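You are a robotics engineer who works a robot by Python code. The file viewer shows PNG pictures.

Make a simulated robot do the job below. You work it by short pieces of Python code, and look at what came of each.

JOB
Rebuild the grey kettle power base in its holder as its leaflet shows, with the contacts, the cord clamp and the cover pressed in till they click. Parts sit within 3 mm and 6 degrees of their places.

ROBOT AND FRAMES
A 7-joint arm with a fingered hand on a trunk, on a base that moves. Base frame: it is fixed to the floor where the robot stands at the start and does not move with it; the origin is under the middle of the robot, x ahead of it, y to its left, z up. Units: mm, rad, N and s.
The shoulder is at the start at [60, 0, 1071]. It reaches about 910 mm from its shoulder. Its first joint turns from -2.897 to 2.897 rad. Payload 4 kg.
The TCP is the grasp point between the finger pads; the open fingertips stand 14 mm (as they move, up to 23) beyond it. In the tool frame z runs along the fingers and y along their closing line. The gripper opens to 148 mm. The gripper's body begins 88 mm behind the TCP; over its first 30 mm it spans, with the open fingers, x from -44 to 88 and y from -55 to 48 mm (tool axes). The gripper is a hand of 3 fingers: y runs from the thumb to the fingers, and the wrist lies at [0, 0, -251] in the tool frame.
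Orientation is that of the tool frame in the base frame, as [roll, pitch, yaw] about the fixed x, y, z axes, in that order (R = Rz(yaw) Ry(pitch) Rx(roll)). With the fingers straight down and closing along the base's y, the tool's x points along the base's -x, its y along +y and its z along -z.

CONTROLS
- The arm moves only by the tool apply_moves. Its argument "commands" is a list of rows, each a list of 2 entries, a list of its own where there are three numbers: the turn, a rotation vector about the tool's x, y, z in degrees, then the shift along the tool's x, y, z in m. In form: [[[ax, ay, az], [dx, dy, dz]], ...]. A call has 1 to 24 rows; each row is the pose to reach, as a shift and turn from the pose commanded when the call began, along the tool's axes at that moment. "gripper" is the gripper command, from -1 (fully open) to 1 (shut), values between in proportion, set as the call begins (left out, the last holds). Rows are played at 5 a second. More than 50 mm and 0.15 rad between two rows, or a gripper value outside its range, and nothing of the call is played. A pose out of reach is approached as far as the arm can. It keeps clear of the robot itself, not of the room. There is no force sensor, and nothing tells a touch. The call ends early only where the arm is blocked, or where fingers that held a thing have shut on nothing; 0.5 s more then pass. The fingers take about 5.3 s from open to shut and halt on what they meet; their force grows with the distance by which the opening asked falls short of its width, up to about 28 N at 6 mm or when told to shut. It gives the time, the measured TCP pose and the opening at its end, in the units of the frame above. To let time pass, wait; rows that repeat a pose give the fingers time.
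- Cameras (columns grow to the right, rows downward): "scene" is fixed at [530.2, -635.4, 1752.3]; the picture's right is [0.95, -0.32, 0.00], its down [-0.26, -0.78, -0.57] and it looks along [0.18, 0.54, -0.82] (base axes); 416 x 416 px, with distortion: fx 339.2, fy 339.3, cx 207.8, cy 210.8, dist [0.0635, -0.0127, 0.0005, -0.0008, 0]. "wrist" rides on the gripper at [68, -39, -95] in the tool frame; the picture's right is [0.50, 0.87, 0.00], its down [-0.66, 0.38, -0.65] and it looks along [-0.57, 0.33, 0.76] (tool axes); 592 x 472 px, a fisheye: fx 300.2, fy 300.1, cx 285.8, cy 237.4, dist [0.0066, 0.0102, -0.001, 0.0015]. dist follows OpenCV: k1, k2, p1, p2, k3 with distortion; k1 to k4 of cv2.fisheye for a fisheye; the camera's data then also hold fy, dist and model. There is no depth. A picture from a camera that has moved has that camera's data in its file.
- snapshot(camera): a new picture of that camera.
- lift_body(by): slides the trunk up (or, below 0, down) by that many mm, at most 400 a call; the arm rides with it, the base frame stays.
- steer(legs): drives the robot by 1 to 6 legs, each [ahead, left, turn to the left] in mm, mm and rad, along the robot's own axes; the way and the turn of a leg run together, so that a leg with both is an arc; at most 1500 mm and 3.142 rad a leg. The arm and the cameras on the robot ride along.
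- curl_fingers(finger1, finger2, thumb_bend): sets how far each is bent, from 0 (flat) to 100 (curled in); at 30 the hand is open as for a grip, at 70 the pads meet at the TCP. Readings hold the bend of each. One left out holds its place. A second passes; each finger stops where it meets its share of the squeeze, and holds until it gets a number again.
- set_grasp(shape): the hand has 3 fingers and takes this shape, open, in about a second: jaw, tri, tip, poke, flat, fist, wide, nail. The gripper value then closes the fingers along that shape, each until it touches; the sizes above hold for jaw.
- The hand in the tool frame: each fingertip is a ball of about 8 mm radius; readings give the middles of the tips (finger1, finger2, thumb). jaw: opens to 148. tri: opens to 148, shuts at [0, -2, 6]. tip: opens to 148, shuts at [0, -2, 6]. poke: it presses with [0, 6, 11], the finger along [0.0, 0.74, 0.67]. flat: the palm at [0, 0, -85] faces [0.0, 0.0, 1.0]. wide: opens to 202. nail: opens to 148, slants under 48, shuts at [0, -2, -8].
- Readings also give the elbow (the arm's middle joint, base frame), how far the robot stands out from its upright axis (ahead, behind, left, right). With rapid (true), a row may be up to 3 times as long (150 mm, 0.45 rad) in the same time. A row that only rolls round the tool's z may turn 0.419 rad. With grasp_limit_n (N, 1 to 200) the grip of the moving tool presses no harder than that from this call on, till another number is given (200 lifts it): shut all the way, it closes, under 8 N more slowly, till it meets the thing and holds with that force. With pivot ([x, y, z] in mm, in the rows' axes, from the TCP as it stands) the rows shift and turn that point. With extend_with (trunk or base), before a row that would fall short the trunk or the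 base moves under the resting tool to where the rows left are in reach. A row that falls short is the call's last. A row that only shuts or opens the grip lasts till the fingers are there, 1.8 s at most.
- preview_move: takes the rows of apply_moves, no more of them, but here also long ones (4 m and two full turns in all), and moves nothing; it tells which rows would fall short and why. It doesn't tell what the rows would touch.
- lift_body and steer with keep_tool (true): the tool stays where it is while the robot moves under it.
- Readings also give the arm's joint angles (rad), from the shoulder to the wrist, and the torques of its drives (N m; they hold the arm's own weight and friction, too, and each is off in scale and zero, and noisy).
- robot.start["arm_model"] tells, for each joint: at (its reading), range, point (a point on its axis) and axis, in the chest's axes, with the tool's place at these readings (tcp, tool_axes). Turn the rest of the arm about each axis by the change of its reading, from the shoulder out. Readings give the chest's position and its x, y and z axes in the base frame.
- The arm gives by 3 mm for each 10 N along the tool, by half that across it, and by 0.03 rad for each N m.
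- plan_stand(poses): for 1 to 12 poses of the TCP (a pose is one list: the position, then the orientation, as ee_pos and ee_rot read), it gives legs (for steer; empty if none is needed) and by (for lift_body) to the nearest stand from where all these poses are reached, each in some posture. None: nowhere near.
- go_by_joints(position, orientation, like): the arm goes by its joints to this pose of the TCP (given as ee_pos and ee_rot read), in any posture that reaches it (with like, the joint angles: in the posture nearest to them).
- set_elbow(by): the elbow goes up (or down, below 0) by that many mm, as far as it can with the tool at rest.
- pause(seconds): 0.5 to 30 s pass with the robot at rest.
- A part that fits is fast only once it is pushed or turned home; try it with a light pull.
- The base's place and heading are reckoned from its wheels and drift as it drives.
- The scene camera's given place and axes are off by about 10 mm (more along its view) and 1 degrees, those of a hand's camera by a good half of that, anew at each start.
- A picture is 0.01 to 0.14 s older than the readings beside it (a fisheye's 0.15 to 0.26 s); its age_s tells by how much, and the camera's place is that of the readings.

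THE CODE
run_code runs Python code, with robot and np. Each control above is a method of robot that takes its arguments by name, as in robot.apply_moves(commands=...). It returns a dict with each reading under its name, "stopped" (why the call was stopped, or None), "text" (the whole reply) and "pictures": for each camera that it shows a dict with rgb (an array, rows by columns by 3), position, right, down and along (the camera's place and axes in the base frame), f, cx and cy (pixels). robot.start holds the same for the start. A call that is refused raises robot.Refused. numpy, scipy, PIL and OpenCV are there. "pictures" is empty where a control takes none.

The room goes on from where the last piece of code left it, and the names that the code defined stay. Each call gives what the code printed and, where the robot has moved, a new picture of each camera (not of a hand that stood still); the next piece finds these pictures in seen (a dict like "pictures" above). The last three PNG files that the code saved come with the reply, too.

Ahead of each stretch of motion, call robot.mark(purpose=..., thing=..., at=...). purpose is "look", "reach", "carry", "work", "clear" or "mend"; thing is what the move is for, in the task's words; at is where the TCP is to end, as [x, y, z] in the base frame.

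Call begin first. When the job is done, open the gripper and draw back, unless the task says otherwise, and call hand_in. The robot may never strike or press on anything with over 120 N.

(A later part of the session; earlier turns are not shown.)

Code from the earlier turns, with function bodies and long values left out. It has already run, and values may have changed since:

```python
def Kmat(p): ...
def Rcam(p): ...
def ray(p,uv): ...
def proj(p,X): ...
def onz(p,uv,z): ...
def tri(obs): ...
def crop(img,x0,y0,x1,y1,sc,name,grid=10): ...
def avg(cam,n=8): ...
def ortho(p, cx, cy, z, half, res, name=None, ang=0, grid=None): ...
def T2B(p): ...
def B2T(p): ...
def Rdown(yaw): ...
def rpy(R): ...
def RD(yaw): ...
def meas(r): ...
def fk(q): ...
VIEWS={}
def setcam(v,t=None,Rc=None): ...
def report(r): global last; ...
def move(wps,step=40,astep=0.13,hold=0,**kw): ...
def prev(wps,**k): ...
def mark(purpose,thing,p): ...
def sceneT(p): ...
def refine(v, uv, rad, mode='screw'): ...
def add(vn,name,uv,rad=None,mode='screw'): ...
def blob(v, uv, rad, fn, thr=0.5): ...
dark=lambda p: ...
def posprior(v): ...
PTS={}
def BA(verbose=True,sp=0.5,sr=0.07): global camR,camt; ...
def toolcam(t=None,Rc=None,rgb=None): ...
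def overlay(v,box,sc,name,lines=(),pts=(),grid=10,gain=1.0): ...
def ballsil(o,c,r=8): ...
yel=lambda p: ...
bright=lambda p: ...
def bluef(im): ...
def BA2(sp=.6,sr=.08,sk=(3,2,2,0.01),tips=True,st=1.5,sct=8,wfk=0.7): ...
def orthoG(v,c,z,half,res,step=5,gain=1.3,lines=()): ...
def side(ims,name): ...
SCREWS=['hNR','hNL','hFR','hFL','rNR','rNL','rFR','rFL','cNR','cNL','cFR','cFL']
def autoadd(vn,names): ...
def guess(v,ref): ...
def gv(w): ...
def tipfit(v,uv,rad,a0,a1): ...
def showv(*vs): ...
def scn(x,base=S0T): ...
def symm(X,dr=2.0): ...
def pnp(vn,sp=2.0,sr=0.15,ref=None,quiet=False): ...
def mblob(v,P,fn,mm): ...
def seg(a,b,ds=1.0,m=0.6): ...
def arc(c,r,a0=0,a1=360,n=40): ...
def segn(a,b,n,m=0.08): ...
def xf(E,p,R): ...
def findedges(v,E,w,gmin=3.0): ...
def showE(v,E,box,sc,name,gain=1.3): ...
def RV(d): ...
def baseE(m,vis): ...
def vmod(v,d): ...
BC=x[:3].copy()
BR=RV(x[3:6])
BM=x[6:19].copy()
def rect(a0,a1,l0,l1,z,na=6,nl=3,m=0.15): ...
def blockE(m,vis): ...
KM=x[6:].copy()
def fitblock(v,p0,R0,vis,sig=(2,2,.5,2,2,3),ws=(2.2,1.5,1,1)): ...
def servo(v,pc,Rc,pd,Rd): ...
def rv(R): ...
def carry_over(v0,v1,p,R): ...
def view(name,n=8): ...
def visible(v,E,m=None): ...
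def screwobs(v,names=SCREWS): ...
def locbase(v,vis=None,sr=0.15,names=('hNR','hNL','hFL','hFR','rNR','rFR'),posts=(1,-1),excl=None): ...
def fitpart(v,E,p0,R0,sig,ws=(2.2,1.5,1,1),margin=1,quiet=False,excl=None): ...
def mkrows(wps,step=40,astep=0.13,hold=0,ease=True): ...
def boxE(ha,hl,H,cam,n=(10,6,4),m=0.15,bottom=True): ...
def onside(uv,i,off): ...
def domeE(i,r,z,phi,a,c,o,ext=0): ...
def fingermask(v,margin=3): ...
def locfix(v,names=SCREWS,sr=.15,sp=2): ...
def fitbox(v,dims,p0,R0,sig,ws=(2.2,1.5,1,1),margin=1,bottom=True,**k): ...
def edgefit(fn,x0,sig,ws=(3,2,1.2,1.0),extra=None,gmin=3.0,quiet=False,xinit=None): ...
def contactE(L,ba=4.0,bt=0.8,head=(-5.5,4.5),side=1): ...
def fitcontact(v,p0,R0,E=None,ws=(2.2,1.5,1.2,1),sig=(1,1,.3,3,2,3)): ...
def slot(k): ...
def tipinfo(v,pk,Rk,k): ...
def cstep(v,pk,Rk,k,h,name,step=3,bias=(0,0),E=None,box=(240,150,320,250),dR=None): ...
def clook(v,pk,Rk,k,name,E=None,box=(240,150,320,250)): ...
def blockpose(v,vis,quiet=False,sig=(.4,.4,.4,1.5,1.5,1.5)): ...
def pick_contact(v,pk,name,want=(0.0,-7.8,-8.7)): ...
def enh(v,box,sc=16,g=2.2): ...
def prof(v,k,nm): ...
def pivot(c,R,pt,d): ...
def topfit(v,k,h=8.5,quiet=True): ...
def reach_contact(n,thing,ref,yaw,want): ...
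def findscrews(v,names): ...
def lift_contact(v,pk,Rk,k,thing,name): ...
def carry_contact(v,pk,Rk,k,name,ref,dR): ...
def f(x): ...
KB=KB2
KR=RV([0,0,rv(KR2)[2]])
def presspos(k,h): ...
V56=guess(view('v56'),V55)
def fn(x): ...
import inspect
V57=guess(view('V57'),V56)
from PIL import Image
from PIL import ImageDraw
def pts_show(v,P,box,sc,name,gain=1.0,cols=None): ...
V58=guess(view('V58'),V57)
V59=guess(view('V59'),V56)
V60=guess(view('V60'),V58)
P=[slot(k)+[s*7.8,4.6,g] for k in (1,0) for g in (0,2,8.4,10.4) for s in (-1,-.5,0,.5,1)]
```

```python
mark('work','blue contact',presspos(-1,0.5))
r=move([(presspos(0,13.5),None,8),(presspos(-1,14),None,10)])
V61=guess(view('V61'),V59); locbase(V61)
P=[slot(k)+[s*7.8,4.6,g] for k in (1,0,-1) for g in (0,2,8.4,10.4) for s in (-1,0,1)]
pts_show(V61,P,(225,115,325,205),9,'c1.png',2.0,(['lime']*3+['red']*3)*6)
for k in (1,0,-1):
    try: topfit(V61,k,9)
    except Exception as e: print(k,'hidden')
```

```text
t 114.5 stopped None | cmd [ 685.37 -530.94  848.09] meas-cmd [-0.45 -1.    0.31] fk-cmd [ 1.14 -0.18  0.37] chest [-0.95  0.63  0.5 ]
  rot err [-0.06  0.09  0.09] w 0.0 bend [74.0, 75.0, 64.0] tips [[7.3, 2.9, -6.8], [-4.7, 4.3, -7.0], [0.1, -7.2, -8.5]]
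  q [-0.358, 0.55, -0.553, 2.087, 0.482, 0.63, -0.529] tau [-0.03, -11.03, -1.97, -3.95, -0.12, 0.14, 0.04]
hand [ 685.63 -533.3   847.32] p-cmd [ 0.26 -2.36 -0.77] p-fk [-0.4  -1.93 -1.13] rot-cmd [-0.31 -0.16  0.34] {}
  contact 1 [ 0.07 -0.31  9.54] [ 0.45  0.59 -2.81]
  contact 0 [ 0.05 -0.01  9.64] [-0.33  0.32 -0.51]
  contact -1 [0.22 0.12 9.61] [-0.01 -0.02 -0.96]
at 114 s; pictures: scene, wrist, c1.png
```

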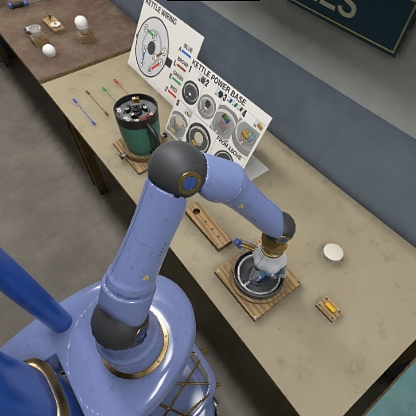

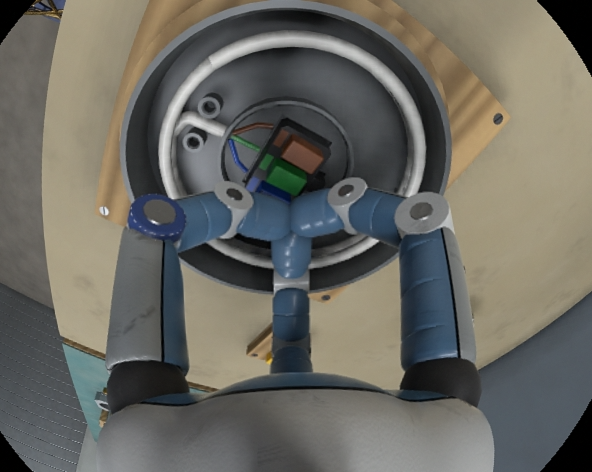

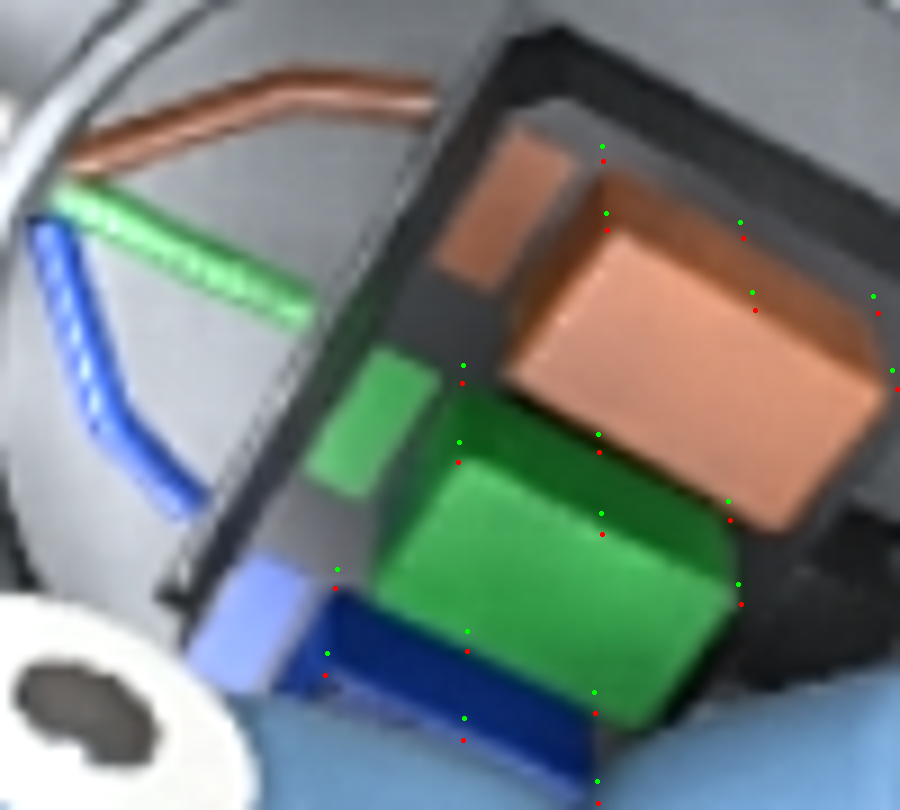

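```python
print(KM); print(list(VIEWS.keys()))
for n,v in VIEWS.items():
    if 'p' in v: print(n,v['p'],rv(v['R']@RD(0).T))
```

```text
[ 13.15  20.16  10.88   4.39   1.26  13.61 -12.61  -8.74   4.12]
['v1', 'v2', 'v3', 'v4', 'v5', 'v6', 'v7', 'v8', 'v9', 'v10', 'v11', 'v12', 'v13', 'v14', 'v15', 'v15b', 'v16', 'v17', 'v18', 'v19', 'v20', 'v21', 'v22', 'v23', 'v24', 'v25', 'v26', 'v27', 'v28', 'v29', 'v30', 'v31', 'v32', 'v33', 'v34', 'v35', 'hkG', 'v37', 'v38', 'v39', 'v40', 'v41', 'v42', 'v43', 'v44', 'v45', 'v46', 'hkBr', 'v48', 'v49', 'v50', 'v51', 'v52', 'v53', 'v54', 'v55', 'v56', 'V57', 'V58', 'V59', 'V60', 'V61']
v1 [ 546.45 -690.65 1099.  ] [ 0.13 -0.23 89.94]
v2 [ 634.98 -539.23  925.46] [-0.   -0.   89.89]
v3 [ 649.96 -307.03  949.44] [-0.15  0.21 87.92]
v4 [ 761.84  -91.87 1070.32] [ -7.91 -24.04  83.52]
v5 [ 680.52 -212.41  874.29] [ 0.15 -0.09 -0.2 ]
v6 [ 682.26 -223.56  842.41] [-0.09  0.02  0.  ]
v7 [ 679.73 -220.65  839.94] [ 0.03 -0.08  0.04]
v8 [ 679.43 -219.35  838.52] [-0.09  0.05  0.05]
v9 [ 678.04 -229.88  890.25] [ 0.29 -0.2   0.03]
v10 [ 689.62 -522.49  862.94] [ 0.05 -0.04 -0.1 ]
v11 [ 688.44 -520.11  857.19] [-1.82 -0.26 -0.49]
v12 [ 690.37 -519.3   845.43] [-2.08 -0.18 -1.37]
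v13 [ 689.73 -520.    839.23] [-2.04 -0.28 -1.37]
v14 [ 688.92 -519.96  838.52] [-2.09 -0.15 -1.32]
v15 [ 678.15 -508.83  885.65] [-0.26 -0.44 28.76]
v15b [ 679.09 -509.27  885.46] [-0.18 -0.42 28.62]
v16 [ 678.98 -509.15  886.31] [-0.06 -0.08 29.63]
v17 [ 689.33 -518.35  850.9 ] [-0.29 -0.04  5.76]
v18 [ 690.75 -517.73  843.67] [ 0.01 -0.42  5.72]
v19 [ 689.45 -519.59  843.62] [-0.21 -0.15  5.67]
v20 [ 689.84 -520.25  842.47] [-0.19 -0.07 -0.43]
v21 [ 690.21 -520.44  842.4 ] [-0.51 -0.22 -2.09]
v22 [ 682.88 -509.61  887.31] [-0.05 -0.26 14.68]
v23 [ 666.16 -305.34  864.92] [-0.08  0.17 29.95]
v24 [ 671.77 -308.38  832.  ] [-0.11 -0.1   0.04]
v25 [ 673.04 -308.57  824.56] [-0.15 -0.1   0.13]
v26 [ 673.33 -307.74  824.21] [-0.13 -0.15  0.11]
v27 [ 673.33 -307.05  842.07] [-0.15 -0.09  0.13]
v28 [ 673.42 -307.16  841.99] [-0.16 -0.09  0.11]
v29 [ 682.62 -534.17  848.2 ] [-9.44  0.76  6.45]
v30 [ 683.18 -532.64  843.37] [-5.24 -0.17  4.89]
v31 [ 684.35 -532.34  839.78] [-5.22 -0.13  4.89]
v32 [ 683.57 -532.32  834.59] [-5.19 -0.15  4.9 ]
v33 [ 684.2  -532.82  832.99] [-5.19 -0.12  4.87]
v34 [ 684.07 -532.71  833.89] [-5.22 -0.13  4.91]
v35 [ 684.14 -532.67  834.43] [-5.22 -0.12  4.87]
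hkG [ 673.48 -271.11  831.58] [-0.24 -0.21  2.94]
v37 [ 673.28 -273.28  823.93] [-0.2  -0.22  2.96]
v38 [ 673.44 -273.98  850.35] [-0.18 -0.2   2.94]
v39 [ 684.14 -520.27  847.55] [1.43 0.86 0.42]
v40 [ 683.21 -520.63  841.94] [1.44 0.88 0.47]
v41 [ 683.57 -522.02  840.25] [1.35 0.85 0.49]
v42 [ 682.88 -521.5   840.56] [1.36 0.82 0.47]
v43 [ 682.87 -520.17  842.21] [1.49 0.87 0.44]
v44 [ 682.89 -520.44  840.43] [1.37 0.83 0.44]
v45 [ 682.92 -519.45  839.14] [-7.58  0.6   3.27]
v46 [ 682.32 -518.55  837.61] [-7.49  0.73  3.29]
hkBr [ 673.5  -342.53  833.33] [-0.05 -0.16  4.89]
v48 [ 674.21 -341.62  824.69] [-0.06 -0.17  4.91]
v49 [ 674.19 -341.48  824.13] [-0.04 -0.18  4.85]
v50 [ 673.02 -341.22  842.11] [-0.02 -0.15  4.86]
v51 [ 685.   -503.14  847.63] [-7.88 -0.71  8.89]
v52 [ 684.46 -503.01  842.52] [-7.83 -0.72  8.89]
v53 [ 684.95 -504.11  839.03] [-7.86 -0.72  8.76]
v54 [ 684.57 -505.45  837.46] [-7.64 -0.85  8.6 ]
v55 [ 682.35 -512.6   854.44] [-7.83 -0.77  9.21]
v56 [ 685.21 -505.39  847.64] [-0.3  -0.12  0.28]
V57 [ 685.25 -505.59  841.82] [-0.29 -0.13  0.2 ]
V58 [ 685.99 -506.33  840.92] [-0.3  -0.17  0.18]
V59 [ 685.64 -518.81  847.59] [-0.27 -0.15  0.29]
V60 [ 686.27 -519.3   840.13] [-0.16 -0.19  0.31]
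V61 [ 685.63 -533.3   847.32] [-0.31 -0.16  0.34]
at 114 s; pictures: none, as the robot has not moved
```

```python
r=move([(presspos(-1,0.5)+[0,0.3,0],None,3.0)],hold=1)
V62=guess(view('V62'),V60); locbase(V62)
pts_show(V62,P,(225,115,325,205),9,'c1.png',2.0,(['lime']*3+['red']*3)*6)
for k in (1,0,-1):
    try: topfit(V62,k,9)
    except Exception as e: print(k,'hidden')
```

```text
t 116.1 stopped None | cmd [ 685.37 -530.64  834.59] meas-cmd [-0.57 -1.05  8.31] fk-cmd [ 1.41 -0.88  6.61] chest [-1.02  0.75  0.  ]
  rot err [0.06 0.03 0.09] w 0.0 bend [75.0, 75.0, 64.0] tips [[6.6, 3.4, -8.9], [-4.9, 3.7, -8.4], [0.1, -6.9, -9.9]]
  q [-0.342, 0.565, -0.536, 2.089, 0.497, 0.611, -0.543] tau [0.47, -5.5, -1.19, -0.29, -0.38, -0.09, 0.02]
hand [ 685.54 -532.42  839.81] p-cmd [ 0.17 -1.78  5.22] p-fk [-0.64 -0.85 -1.9 ] rot-cmd [-0.2  -0.25  0.38] {}
  contact 1 [-0.05 -0.41  9.44] [ 0.36  0.7  -3.03]
  contact 0 [ 0.   -0.04  9.65] [0.04 0.03 0.77]
-1 hidden
at 116 s; pictures: scene, wrist, c1.png
```

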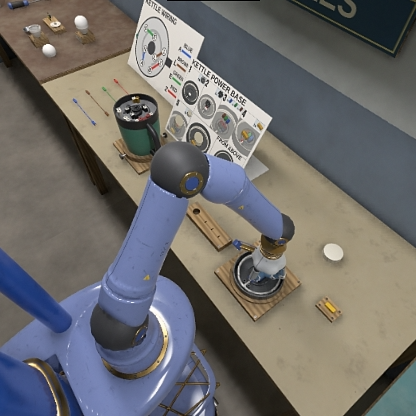

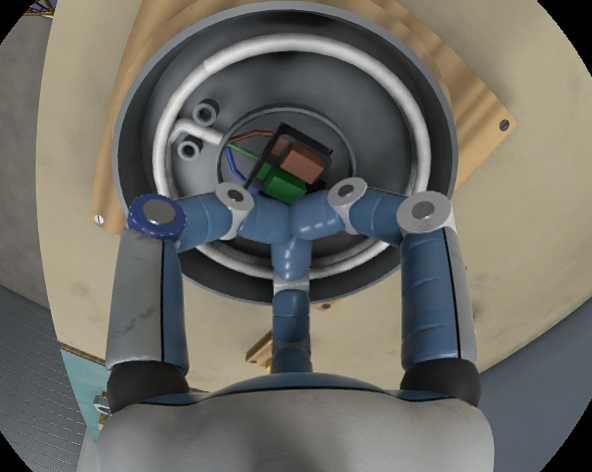

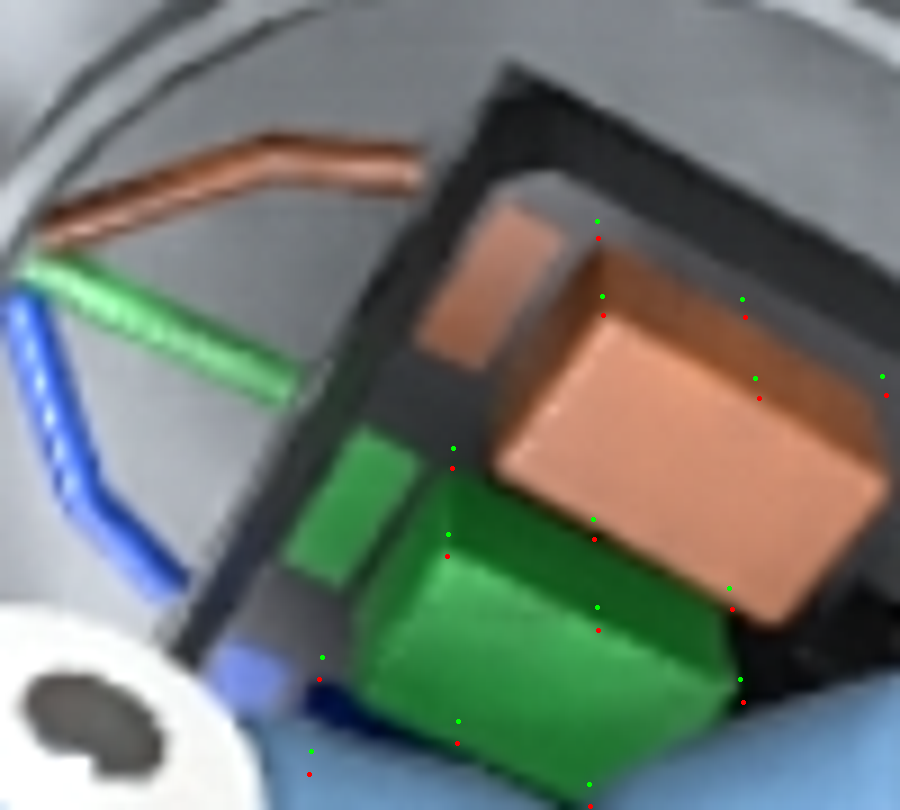

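```python
def patchE(k,m0=-12.61,m1=-8.74,ml=4.12): return rect(m0,m1,k*13.61-ml,k*13.61+ml,0.1,4,8,.25)
def topE(ha,hl): return np.vstack([segn([-ha,s*hl,0],[ha,s*hl,0],16,.12) for s in (1,-1)]+[segn([s*ha,-hl,0],[s*ha,hl,0],10,.15) for s in (1,-1)])
for v,n,ks in [(V59,'59',(1,0)),(V60,'60',(1,)),(V61,'61',(1,0,-1)),(V62,'62',(1,0))]:
    E=np.vstack([patchE(k) for k in ks]+[segn([-11,20.16,0],[11,20.16,0],14)])
    p,R,EE=fitpart(v,E,KB,KR,(1,1,.05,.05,.05,1),ws=(2,1.5,1),quiet=True)
    print(n,p-KB,rv(R@KR.T),'cam',v['position']-KB)
    if n in('61','62','59'): showE(v,EE,(225,115,325,205),9,'c%s.png'%n,1.8)
```

```text
59 [ 0.17 -0.72  0.01] [-0.    0.   -0.76] cam [-34.42  72.38 123.12]
60 [ 0.65 -0.47  0.  ] [-0.    0.    0.68] cam [-33.9   71.65 115.77]
61 [ 0.23 -0.73  0.  ] [-0.   0.  -0.7] cam [-34.53  57.93 122.78]
62 [ 0.13 -0.76 -0.01] [ 0.   -0.   -0.12] cam [-34.84  58.55 115.36]
at 116 s; pictures: c59.png, c61.png, c62.png
```

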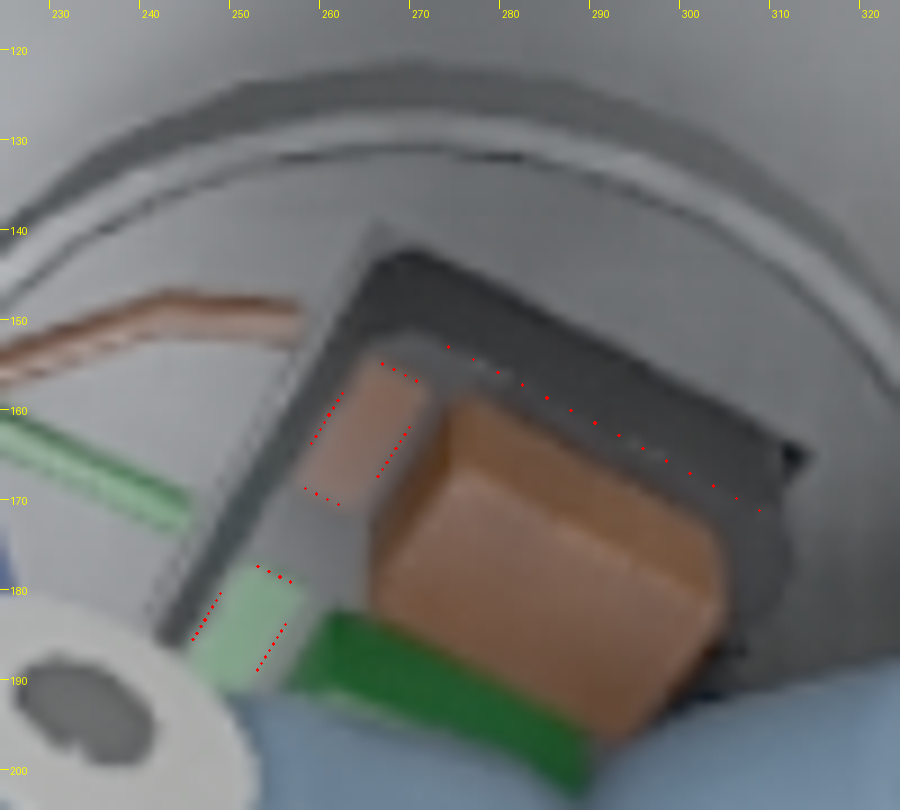

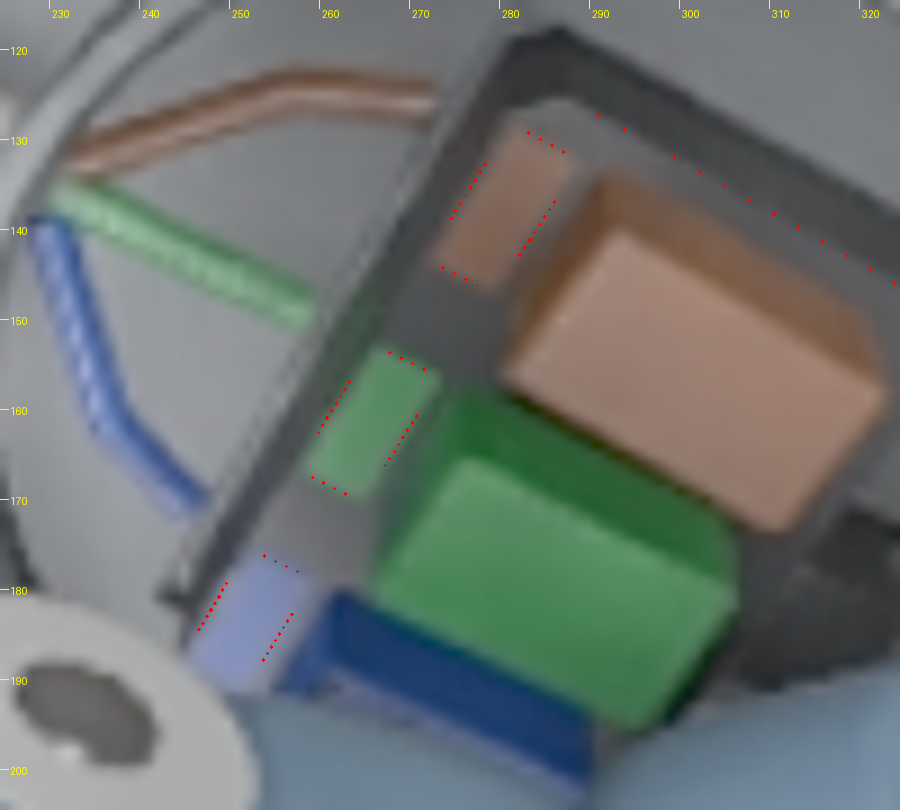

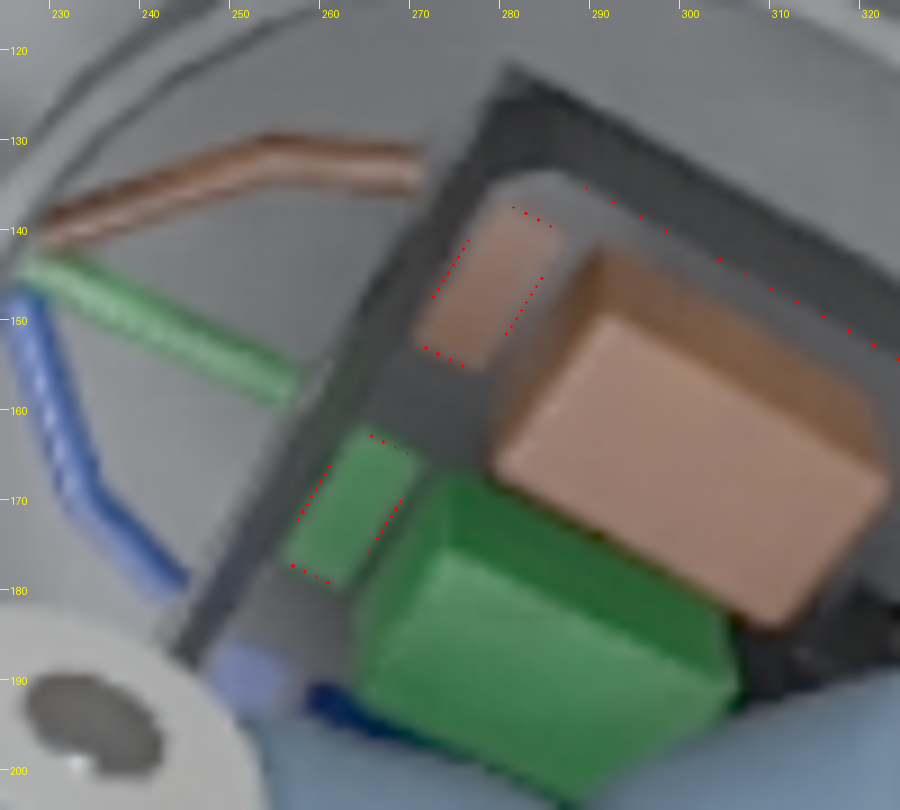

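```python
print({k:np.round(v,1) for k,v in PTS.items()})
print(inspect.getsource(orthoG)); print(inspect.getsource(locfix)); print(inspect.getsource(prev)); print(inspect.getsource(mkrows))
ims=[]
for n in ['v1','v2','v15b','v16','v22','v55','v9','v10']:
    v=VIEWS[n]; u=proj(v,np.array([776,-711,820.])); d=np.linalg.norm(v['position']-[776,-711,820]); print(n,u,d)
    h=int(50/d*300)+4; x,y=int(u[0]),int(u[1])
    if h<x<592-h and h<y<472-h:
        im=Image.fromarray(v['rgb'][y-h:y+h,x-h:x+h]).resize((400,400),Image.BICUBIC); ImageDraw.Draw(im).text((5,5),n,fill='yellow'); ims.append(im)
W=Image.new('RGB',(1200,800))
for i,im in enumerate(ims[:6]): W.paste(im,((i%3)*400,(i//3)*400))
W.save('c1.png')
crop(VIEWS['v3']['rgb'],0,0,592,472,2,'c2.png'); crop(VIEWS['v4']['rgb'],0,0,592,472,2,'c3.png')
```

```text
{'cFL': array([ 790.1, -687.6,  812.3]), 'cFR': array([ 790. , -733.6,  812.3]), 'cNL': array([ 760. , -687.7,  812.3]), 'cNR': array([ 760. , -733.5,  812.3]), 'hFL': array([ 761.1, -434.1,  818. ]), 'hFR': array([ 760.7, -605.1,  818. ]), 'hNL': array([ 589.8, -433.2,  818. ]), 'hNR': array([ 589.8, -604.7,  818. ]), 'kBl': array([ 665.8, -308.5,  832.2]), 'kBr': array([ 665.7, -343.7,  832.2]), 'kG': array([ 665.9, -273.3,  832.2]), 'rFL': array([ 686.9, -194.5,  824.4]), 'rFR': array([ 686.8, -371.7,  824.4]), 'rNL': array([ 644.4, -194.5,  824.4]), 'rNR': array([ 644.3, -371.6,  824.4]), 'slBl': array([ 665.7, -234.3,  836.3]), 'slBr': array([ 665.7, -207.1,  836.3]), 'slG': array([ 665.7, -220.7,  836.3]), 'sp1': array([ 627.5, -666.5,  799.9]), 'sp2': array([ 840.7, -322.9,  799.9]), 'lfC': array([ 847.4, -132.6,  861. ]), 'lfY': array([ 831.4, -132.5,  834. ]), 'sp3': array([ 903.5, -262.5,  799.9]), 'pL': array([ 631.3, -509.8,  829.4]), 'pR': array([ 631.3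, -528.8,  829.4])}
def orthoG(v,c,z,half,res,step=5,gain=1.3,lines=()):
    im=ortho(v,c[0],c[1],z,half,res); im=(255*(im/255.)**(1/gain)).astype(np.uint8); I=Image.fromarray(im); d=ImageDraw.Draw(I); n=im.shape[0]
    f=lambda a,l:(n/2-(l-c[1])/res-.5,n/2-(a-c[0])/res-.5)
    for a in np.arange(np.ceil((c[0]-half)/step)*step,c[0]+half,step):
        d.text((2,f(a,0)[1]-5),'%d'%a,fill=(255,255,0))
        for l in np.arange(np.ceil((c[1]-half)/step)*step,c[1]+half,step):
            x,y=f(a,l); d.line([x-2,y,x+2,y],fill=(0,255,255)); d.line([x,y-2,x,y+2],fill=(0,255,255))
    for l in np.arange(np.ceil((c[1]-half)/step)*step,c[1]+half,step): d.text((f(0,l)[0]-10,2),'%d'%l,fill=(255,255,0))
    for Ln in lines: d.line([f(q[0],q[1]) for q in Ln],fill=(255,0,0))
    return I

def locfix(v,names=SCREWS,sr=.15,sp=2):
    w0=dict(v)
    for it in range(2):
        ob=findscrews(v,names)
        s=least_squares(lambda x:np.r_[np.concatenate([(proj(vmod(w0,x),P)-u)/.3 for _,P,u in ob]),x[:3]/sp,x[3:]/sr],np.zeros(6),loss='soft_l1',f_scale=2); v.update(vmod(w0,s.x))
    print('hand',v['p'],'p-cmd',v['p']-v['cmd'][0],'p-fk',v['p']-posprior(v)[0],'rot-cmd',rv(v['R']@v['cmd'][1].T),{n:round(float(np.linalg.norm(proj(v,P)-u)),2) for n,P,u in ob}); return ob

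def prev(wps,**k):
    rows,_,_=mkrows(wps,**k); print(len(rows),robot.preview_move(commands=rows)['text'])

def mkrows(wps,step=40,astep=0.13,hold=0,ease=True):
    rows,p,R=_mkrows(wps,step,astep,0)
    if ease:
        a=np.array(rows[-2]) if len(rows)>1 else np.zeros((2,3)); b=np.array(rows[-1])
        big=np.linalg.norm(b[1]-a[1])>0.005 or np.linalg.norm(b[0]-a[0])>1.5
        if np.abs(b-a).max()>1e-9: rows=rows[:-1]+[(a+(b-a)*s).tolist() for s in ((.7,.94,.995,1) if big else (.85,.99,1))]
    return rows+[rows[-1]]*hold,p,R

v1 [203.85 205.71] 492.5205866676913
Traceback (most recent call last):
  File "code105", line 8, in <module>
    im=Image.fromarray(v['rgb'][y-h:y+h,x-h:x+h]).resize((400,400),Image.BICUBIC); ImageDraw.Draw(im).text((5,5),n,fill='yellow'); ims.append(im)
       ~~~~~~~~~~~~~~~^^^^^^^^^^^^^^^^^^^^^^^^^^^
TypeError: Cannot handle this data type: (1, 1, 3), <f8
at 116 s; pictures: none, as the robot has not moved
```

```python
ims=[]
def patch(v,c,half,n,size=400):
    u=proj(v,np.array(c,float)); d=np.linalg.norm(v['position']-c); print(n,u,d)
    h=int(half/d*300)+2; x,y=int(u[0]),int(u[1])
    im=Image.fromarray(np.clip(v['rgb'],0,255).astype(np.uint8)).crop((x-h,y-h,x+h,y+h)).resize((size,size),Image.BICUBIC); ImageDraw.Draw(im).text((5,5),n,fill='yellow'); return im
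ims=[patch(VIEWS[n],[775,-710.6,820],42,n) for n in ['v1','v2','v15b','v16','v22','v55']]
W=Image.new('RGB',(1200,800))
for i,im in enumerate(ims[:6]): W.paste(im,((i%3)*400,(i//3)*400))
W.save('c1.png')
crop(VIEWS['v4']['rgb'],100,40,500,380,3,'c3.png',grid=100)
```

```text
v1 [204.28 205.36] 491.92875621271753
v2 [ 65.71 186.24] 328.0731945995171
v15b [177.12 316.47] 344.3408581438932
v16 [174.12 315.38] 344.22318397209506
v22 [220.49 327.51] 349.2922837775646
v55 [242.38 331.14] 341.16144878410506
at 116 s; pictures: c1.png, c3.png
```

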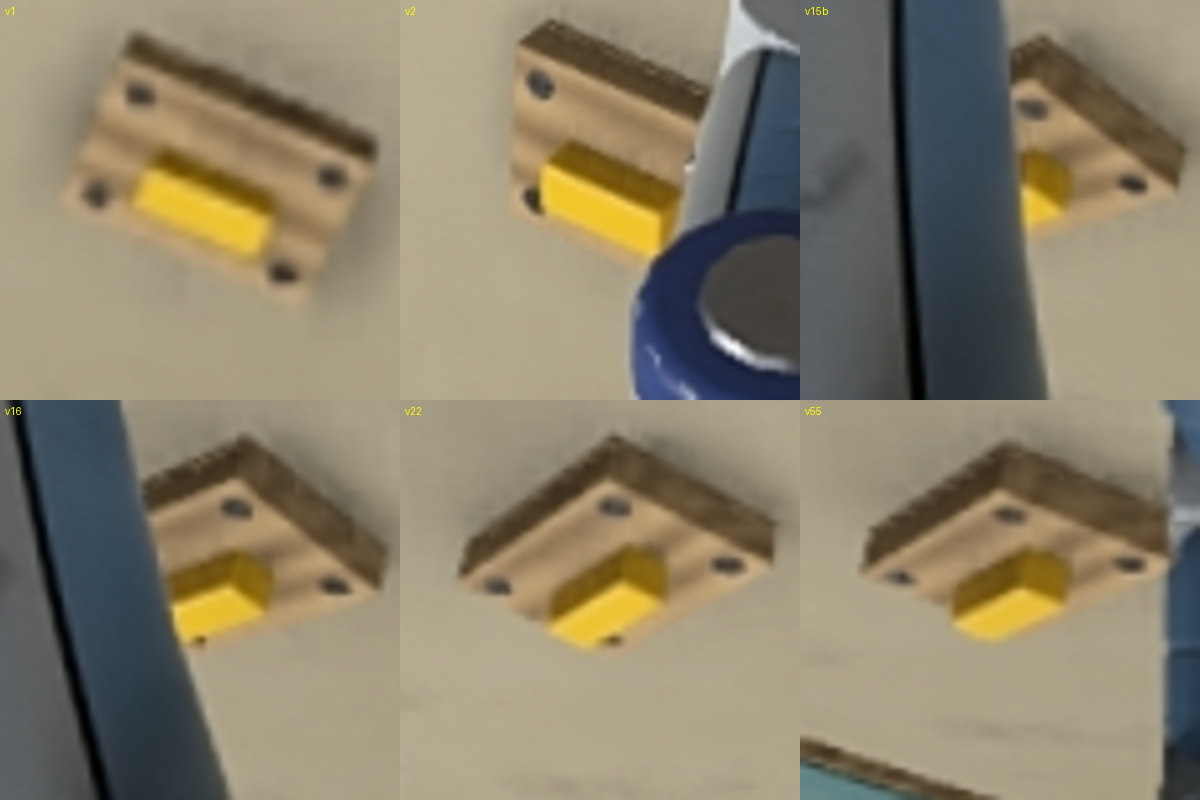

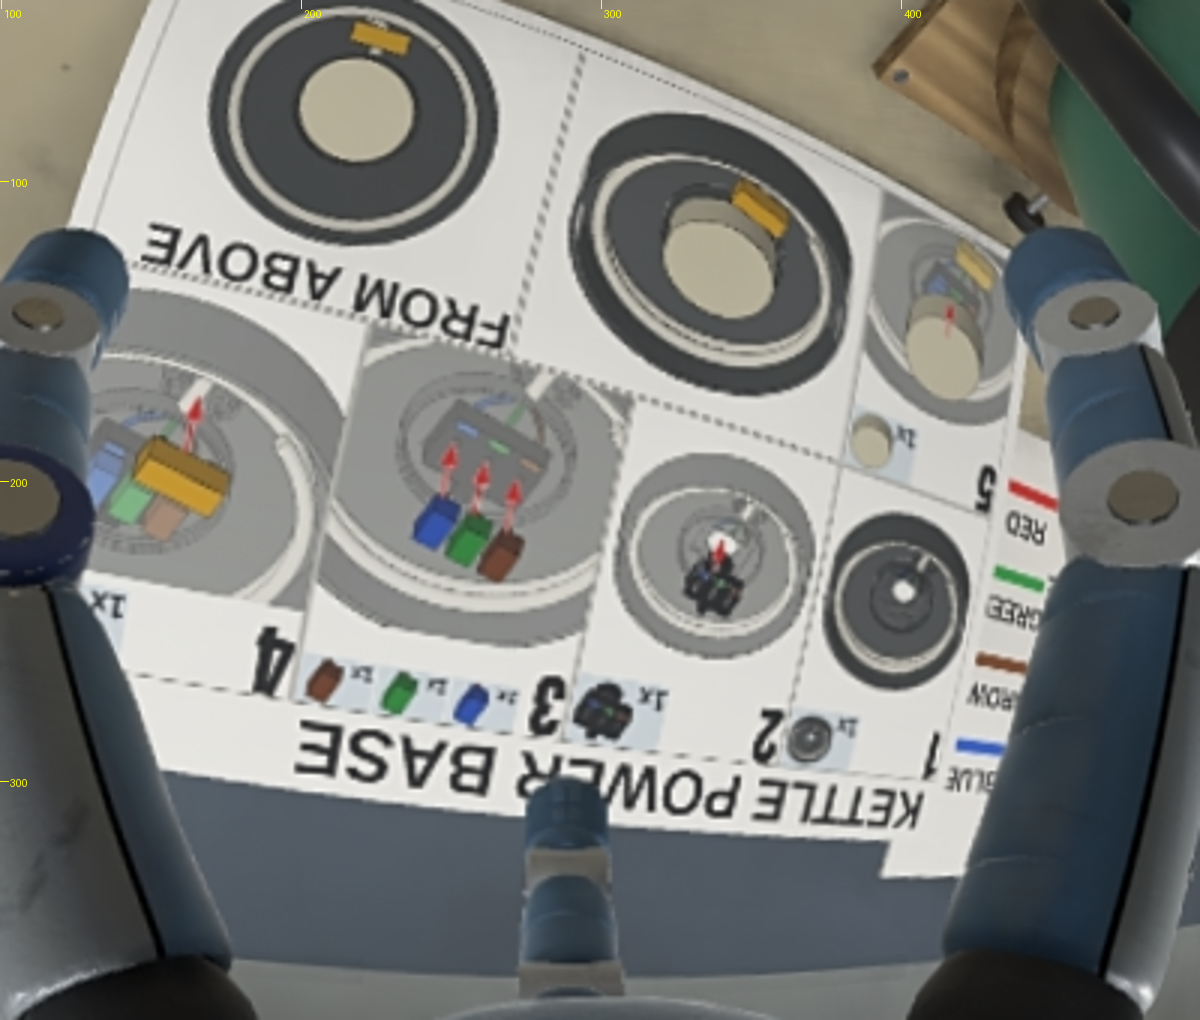

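```python
print(BM,SCREWS)
CS=('cNR','cNL','cFR','cFL')
vs=[]
for n in ['v1','v2','v22','v55']:
    w=dict(VIEWS[n])
    try: locfix(w,names=CS if n=='v1' else (('cNL',) if n=='v2' else ('cNR','cNL','cFL')))
    except Exception as e: print(n,e)
    vs.append(w)
def fn(x):
    out=[]
    for v in vs:
        R=RV([0,0,x[3]]); E=xf(boxE(x[4],x[5],x[6],R.T@(v['position']-x[:3]),n=(4,10,3)),x[:3],R)
        E0=xf(boxE(5.5,15.5,10,v['position']-[775,-710.6,822],n=(4,10,3)),np.array([775,-710.6,822]),np.eye(3))
        out.append((v,E[visible(v,E0,fingermask(v,0)*(v is vs[1]))]))
    return out
xc=edgefit(fn,[775,-710.6,822.5,0,5.5,15.5,10],[2,2,2,3,2,2,2],ws=(2,1.5,1,1))
W=Image.new('RGB',(1120,1120))
for i,(v,E) in enumerate(fn(xc)):
    u=proj(v,xc[:3]).astype(int); W.paste(showE(v,E,(u[0]-28,u[1]-32,u[0]+28,u[1]+24),10,'t.png',1.1),((i%2)*560,(i//2)*560))
W.save('c1.png')
```

```text
[ 31.05  31.22   2.07   5.05   2.94   4.3  -44.25   9.54  71.4   74.3   22.43  13.4   20.4 ] ['hNR', 'hNL', 'hFR', 'hFL', 'rNR', 'rNL', 'rFR', 'rFL', 'cNR', 'cNL', 'cFR', 'cFL']
v1 need at least one array to concatenate
v2 need at least one array to concatenate
v22 need at least one array to concatenate
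v55 need at least one array to concatenate
edges 144 / 147 med res px 0.189 
  x [ 775.28 -710.6   822.68   -0.3     5.81   14.73    9.66] 
  sd [0.17 0.2  0.17 0.54 0.08 0.13 0.16]
at 116 s; pictures: t.png, c1.png
```

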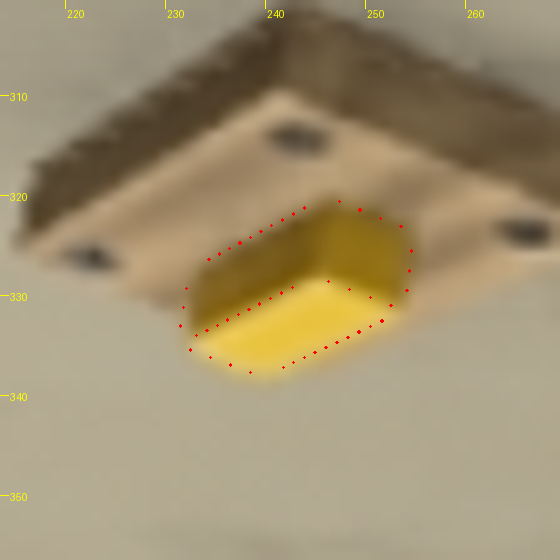

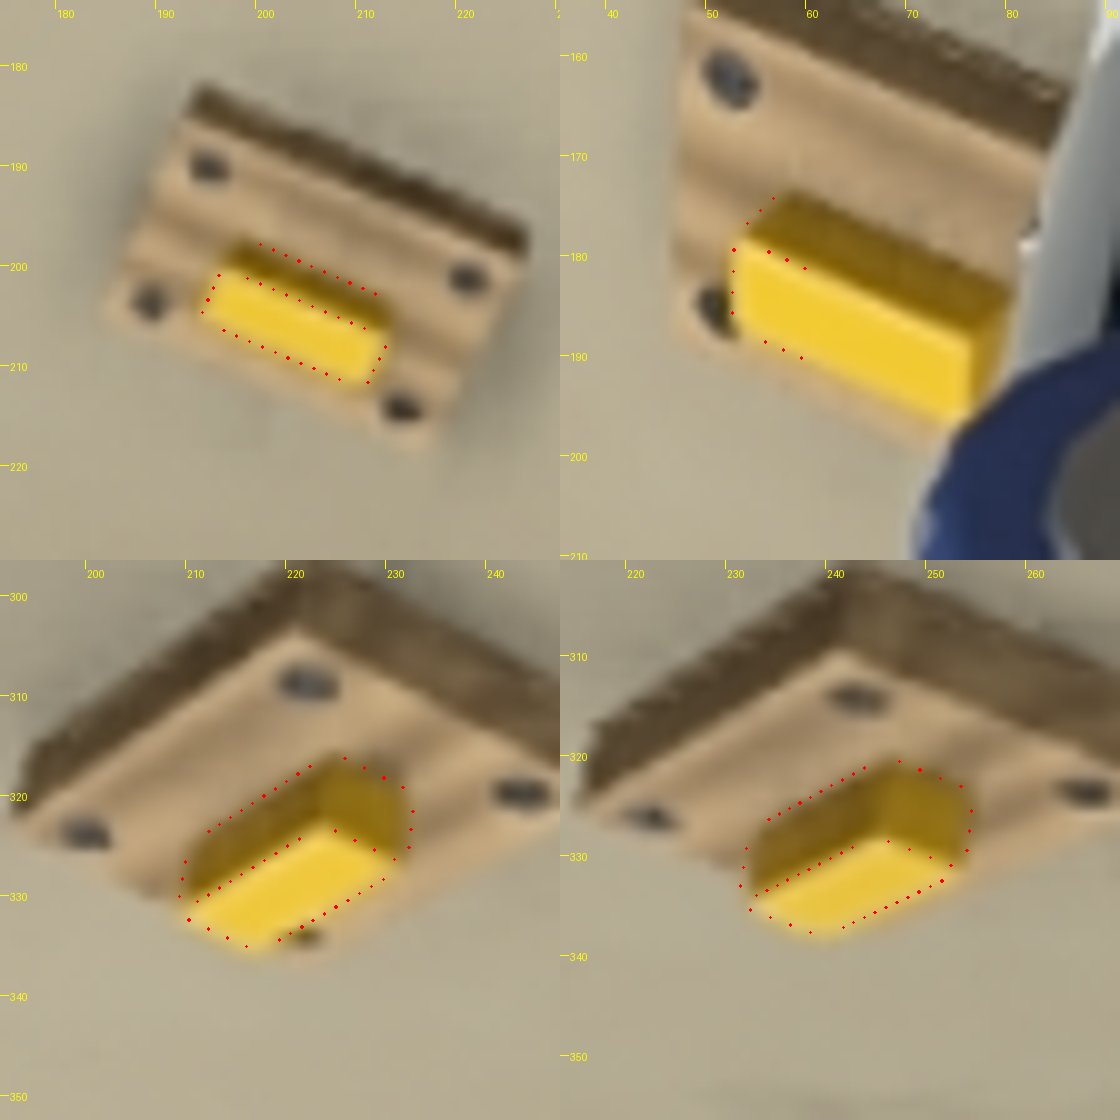

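```python
def torusE(v,Rc,zc,rc,a0,a1,n):
    C=xf(arc([0,0,zc],Rc,a0,a1,n),BC,BR); d=C[:,:3]-v['position']; nn=np.cross(d,C[:,3:]); nn/=np.linalg.norm(nn,axis=1)[:,None]
    return np.vstack([np.c_[C[:,:3]+s*rc*nn,C[:,3:]] for s in (1,-1)])
vv=[V61,V59,V56,VIEWS['v22']]
ms=[visible(v,torusE(v,58.5,5.5,3.3,-160,160,60),fingermask(v,5)) for v in vv]
fn=lambda x:[(v,torusE(v,*x,-160,160,60)[m]) for v,m in zip(vv,ms)]
xt=edgefit(fn,[58.5,5.5,3.3],[3,3,1],ws=(5,3,2,1.5,1))
showE(V61,fn(xt)[0][1],(110,0,460,230),3,'c1.png',1.2)
I=orthoG(V61,[635,-519.3],830,40,0.08); I.save('c2.png')
for n in VIEWS:
    if 'tips' in VIEWS[n]: print(n,np.round(VIEWS[n]['tips']).tolist())
```

```text
edges 132 / 283 med res px 0.375 
  x [58.29  8.8   2.66] 
  sd [0.02 0.07 0.02]
v1 [[71.0, 40.0, 6.0], [-71.0, 42.0, 6.0], [-1.0, -82.0, 6.0]]
v2 [[71.0, 40.0, 6.0], [-71.0, 42.0, 6.0], [-1.0, -82.0, 6.0]]
v3 [[71.0, 40.0, 6.0], [-71.0, 42.0, 6.0], [-1.0, -82.0, 6.0]]
v4 [[71.0, 40.0, 6.0], [-71.0, 42.0, 6.0], [-1.0, -82.0, 6.0]]
v5 [[37.0, 22.0, 6.0], [-38.0, 21.0, 6.0], [-0.0, -44.0, 6.0]]
v6 [[34.0, 18.0, 7.0], [-35.0, 18.0, 6.0], [-0.0, -39.0, 6.0]]
v7 [[34.0, 18.0, 7.0], [-35.0, 18.0, 6.0], [-0.0, -39.0, 6.0]]
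v8 [[9.0, 5.0, 4.0], [-10.0, 6.0, 7.0], [-0.0, -32.0, 7.0]]
v9 [[9.0, 5.0, 4.0], [-10.0, 5.0, 5.0], [-0.0, -32.0, 5.0]]
v10 [[9.0, 5.0, 4.0], [-10.0, 5.0, 5.0], [-0.0, -32.0, 5.0]]
v11 [[9.0, 5.0, 4.0], [-10.0, 5.0, 5.0], [-0.0, -32.0, 5.0]]
v12 [[9.0, 5.0, 4.0], [-10.0, 5.0, 5.0], [-0.0, -32.0, 5.0]]
v13 [[9.0, 5.0, 4.0], [-10.0, 5.0, 5.0], [-0.0, -32.0, 5.0]]
v14 [[12.0, 7.0, 4.0], [-13.0, 7.0, 4.0], [0.0, -36.0, 5.0]]
v15 [[21.0, 11.0, 6.0], [-20.0, 12.0, 7.0], [1.0, -23.0, 6.0]]
v15b [[21.0, 11.0, 6.0], [-20.0, 12.0, 7.0], [1.0, -23.0, 6.0]]
v16 [[18.0, 10.0, 5.0], [-17.0, 10.0, 5.0], [-0.0, -39.0, 6.0]]
v17 [[18.0, 10.0, 5.0], [-17.0, 10.0, 5.0], [-0.0, -39.0, 6.0]]
v18 [[17.0, 10.0, 5.0], [-14.0, 8.0, 5.0], [0.0, -33.0, 6.0]]
v19 [[9.0, 5.0, 4.0], [-9.0, 5.0, 5.0], [-0.0, -32.0, 6.0]]
v20 [[10.0, 7.0, 5.0], [-9.0, 5.0, 5.0], [0.0, -32.0, 5.0]]
v21 [[10.0, 4.0, 5.0], [-9.0, 4.0, 6.0], [-0.0, -27.0, 2.0]]
v22 [[15.0, 7.0, 6.0], [-14.0, 6.0, 6.0], [0.0, -38.0, 6.0]]
v23 [[19.0, 11.0, -8.0], [-20.0, 12.0, -8.0], [0.0, -22.0, -8.0]]
v24 [[23.0, 13.0, -8.0], [-24.0, 13.0, -8.0], [-0.0, -27.0, -8.0]]
v25 [[23.0, 13.0, -8.0], [-24.0, 13.0, -8.0], [-0.0, -27.0, -8.0]]
v26 [[7.0, 5.0, -8.0], [-9.0, 6.0, -8.0], [0.0, -21.0, -6.0]]
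v27 [[7.0, 5.0, -8.0], [-9.0, 7.0, -6.0], [-0.0, -20.0, -8.0]]
v28 [[8.0, 5.0, -9.0], [-9.0, 6.0, -8.0], [-0.0, -20.0, -8.0]]
v29 [[8.0, 5.0, -8.0], [-9.0, 6.0, -8.0], [-0.0, -20.0, -8.0]]
v30 [[8.0, 5.0, -8.0], [-9.0, 6.0, -8.0], [-0.0, -20.0, -8.0]]
v31 [[8.0, 5.0, -8.0], [-9.0, 6.0, -8.0], [-0.0, -20.0, -8.0]]
v32 [[8.0, 5.0, -8.0], [-9.0, 6.0, -8.0], [-0.0, -20.0, -8.0]]
v33 [[7.0, 5.0, -7.0], [-10.0, 5.0, -8.0], [-0.0, -20.0, -8.0]]
v34 [[8.0, 5.0, -8.0], [-10.0, 6.0, -7.0], [-0.0, -20.0, -8.0]]
v35 [[23.0, 14.0, -8.0], [-23.0, 13.0, -8.0], [0.0, -30.0, -8.0]]
hkG [[23.0, 14.0, -8.0], [-23.0, 13.0, -8.0], [0.0, -27.0, -8.0]]
v37 [[9.0, 5.0, -8.0], [-7.0, 6.0, -8.0], [0.0, -21.0, -9.0]]
v38 [[9.0, 5.0, -8.0], [-7.0, 6.0, -8.0], [0.0, -21.0, -9.0]]
v39 [[9.0, 5.0, -8.0], [-7.0, 6.0, -8.0], [0.0, -21.0, -9.0]]
v40 [[9.0, 6.0, -8.0], [-9.0, 6.0, -8.0], [0.0, -21.0, -9.0]]
v41 [[9.0, 6.0, -9.0], [-8.0, 4.0, -10.0], [0.0, -21.0, -9.0]]
v42 [[9.0, 6.0, -9.0], [-7.0, 6.0, -9.0], [0.0, -20.0, -9.0]]
v43 [[9.0, 6.0, -9.0], [-9.0, 6.0, -8.0], [-0.0, -22.0, -9.0]]
v44 [[9.0, 6.0, -9.0], [-7.0, 5.0, -9.0], [-0.0, -22.0, -9.0]]
v45 [[9.0, 6.0, -9.0], [-8.0, 5.0, -9.0], [0.0, -21.0, -8.0]]
v46 [[23.0, 15.0, -8.0], [-26.0, 16.0, -8.0], [0.0, -28.0, -8.0]]
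hkBr [[25.0, 14.0, -7.0], [-24.0, 14.0, -8.0], [-0.0, -28.0, -8.0]]
v48 [[25.0, 14.0, -7.0], [-24.0, 14.0, -8.0], [-0.0, -28.0, -8.0]]
v49 [[7.0, 4.0, -9.0], [-8.0, 6.0, -8.0], [-1.0, -22.0, -9.0]]
v50 [[7.0, 4.0, -9.0], [-8.0, 6.0, -8.0], [-1.0, -22.0, -9.0]]
v51 [[8.0, 5.0, -8.0], [-8.0, 6.0, -8.0], [-1.0, -22.0, -9.0]]
v52 [[8.0, 5.0, -8.0], [-8.0, 6.0, -8.0], [-1.0, -22.0, -9.0]]
v53 [[8.0, 5.0, -8.0], [-8.0, 6.0, -8.0], [-1.0, -22.0, -9.0]]
v54 [[21.0, 12.0, -10.0], [-25.0, 14.0, -8.0], [0.0, -28.0, -8.0]]
v55 [[24.0, 13.0, -8.0], [-25.0, 14.0, -8.0], [0.0, -28.0, -8.0]]
v56 [[7.0, 3.0, -6.0], [-5.0, 4.0, -7.0], [-1.0, -8.0, -6.0]]
V57 [[7.0, 2.0, -8.0], [-5.0, 4.0, -7.0], [0.0, -9.0, -8.0]]
V58 [[7.0, 2.0, -8.0], [-5.0, 3.0, -8.0], [0.0, -7.0, -9.0]]
V59 [[8.0, 4.0, -6.0], [-5.0, 4.0, -6.0], [-0.0, -9.0, -8.0]]
V60 [[8.0, 3.0, -9.0], [-6.0, 3.0, -9.0], [0.0, -6.0, -9.0]]
V61 [[7.0, 3.0, -7.0], [-5.0, 4.0, -7.0], [0.0, -7.0, -8.0]]
V62 [[7.0, 3.0, -9.0], [-5.0, 4.0, -8.0], [0.0, -7.0, -10.0]]
at 116 s; pictures: c1.png, c2.png
```

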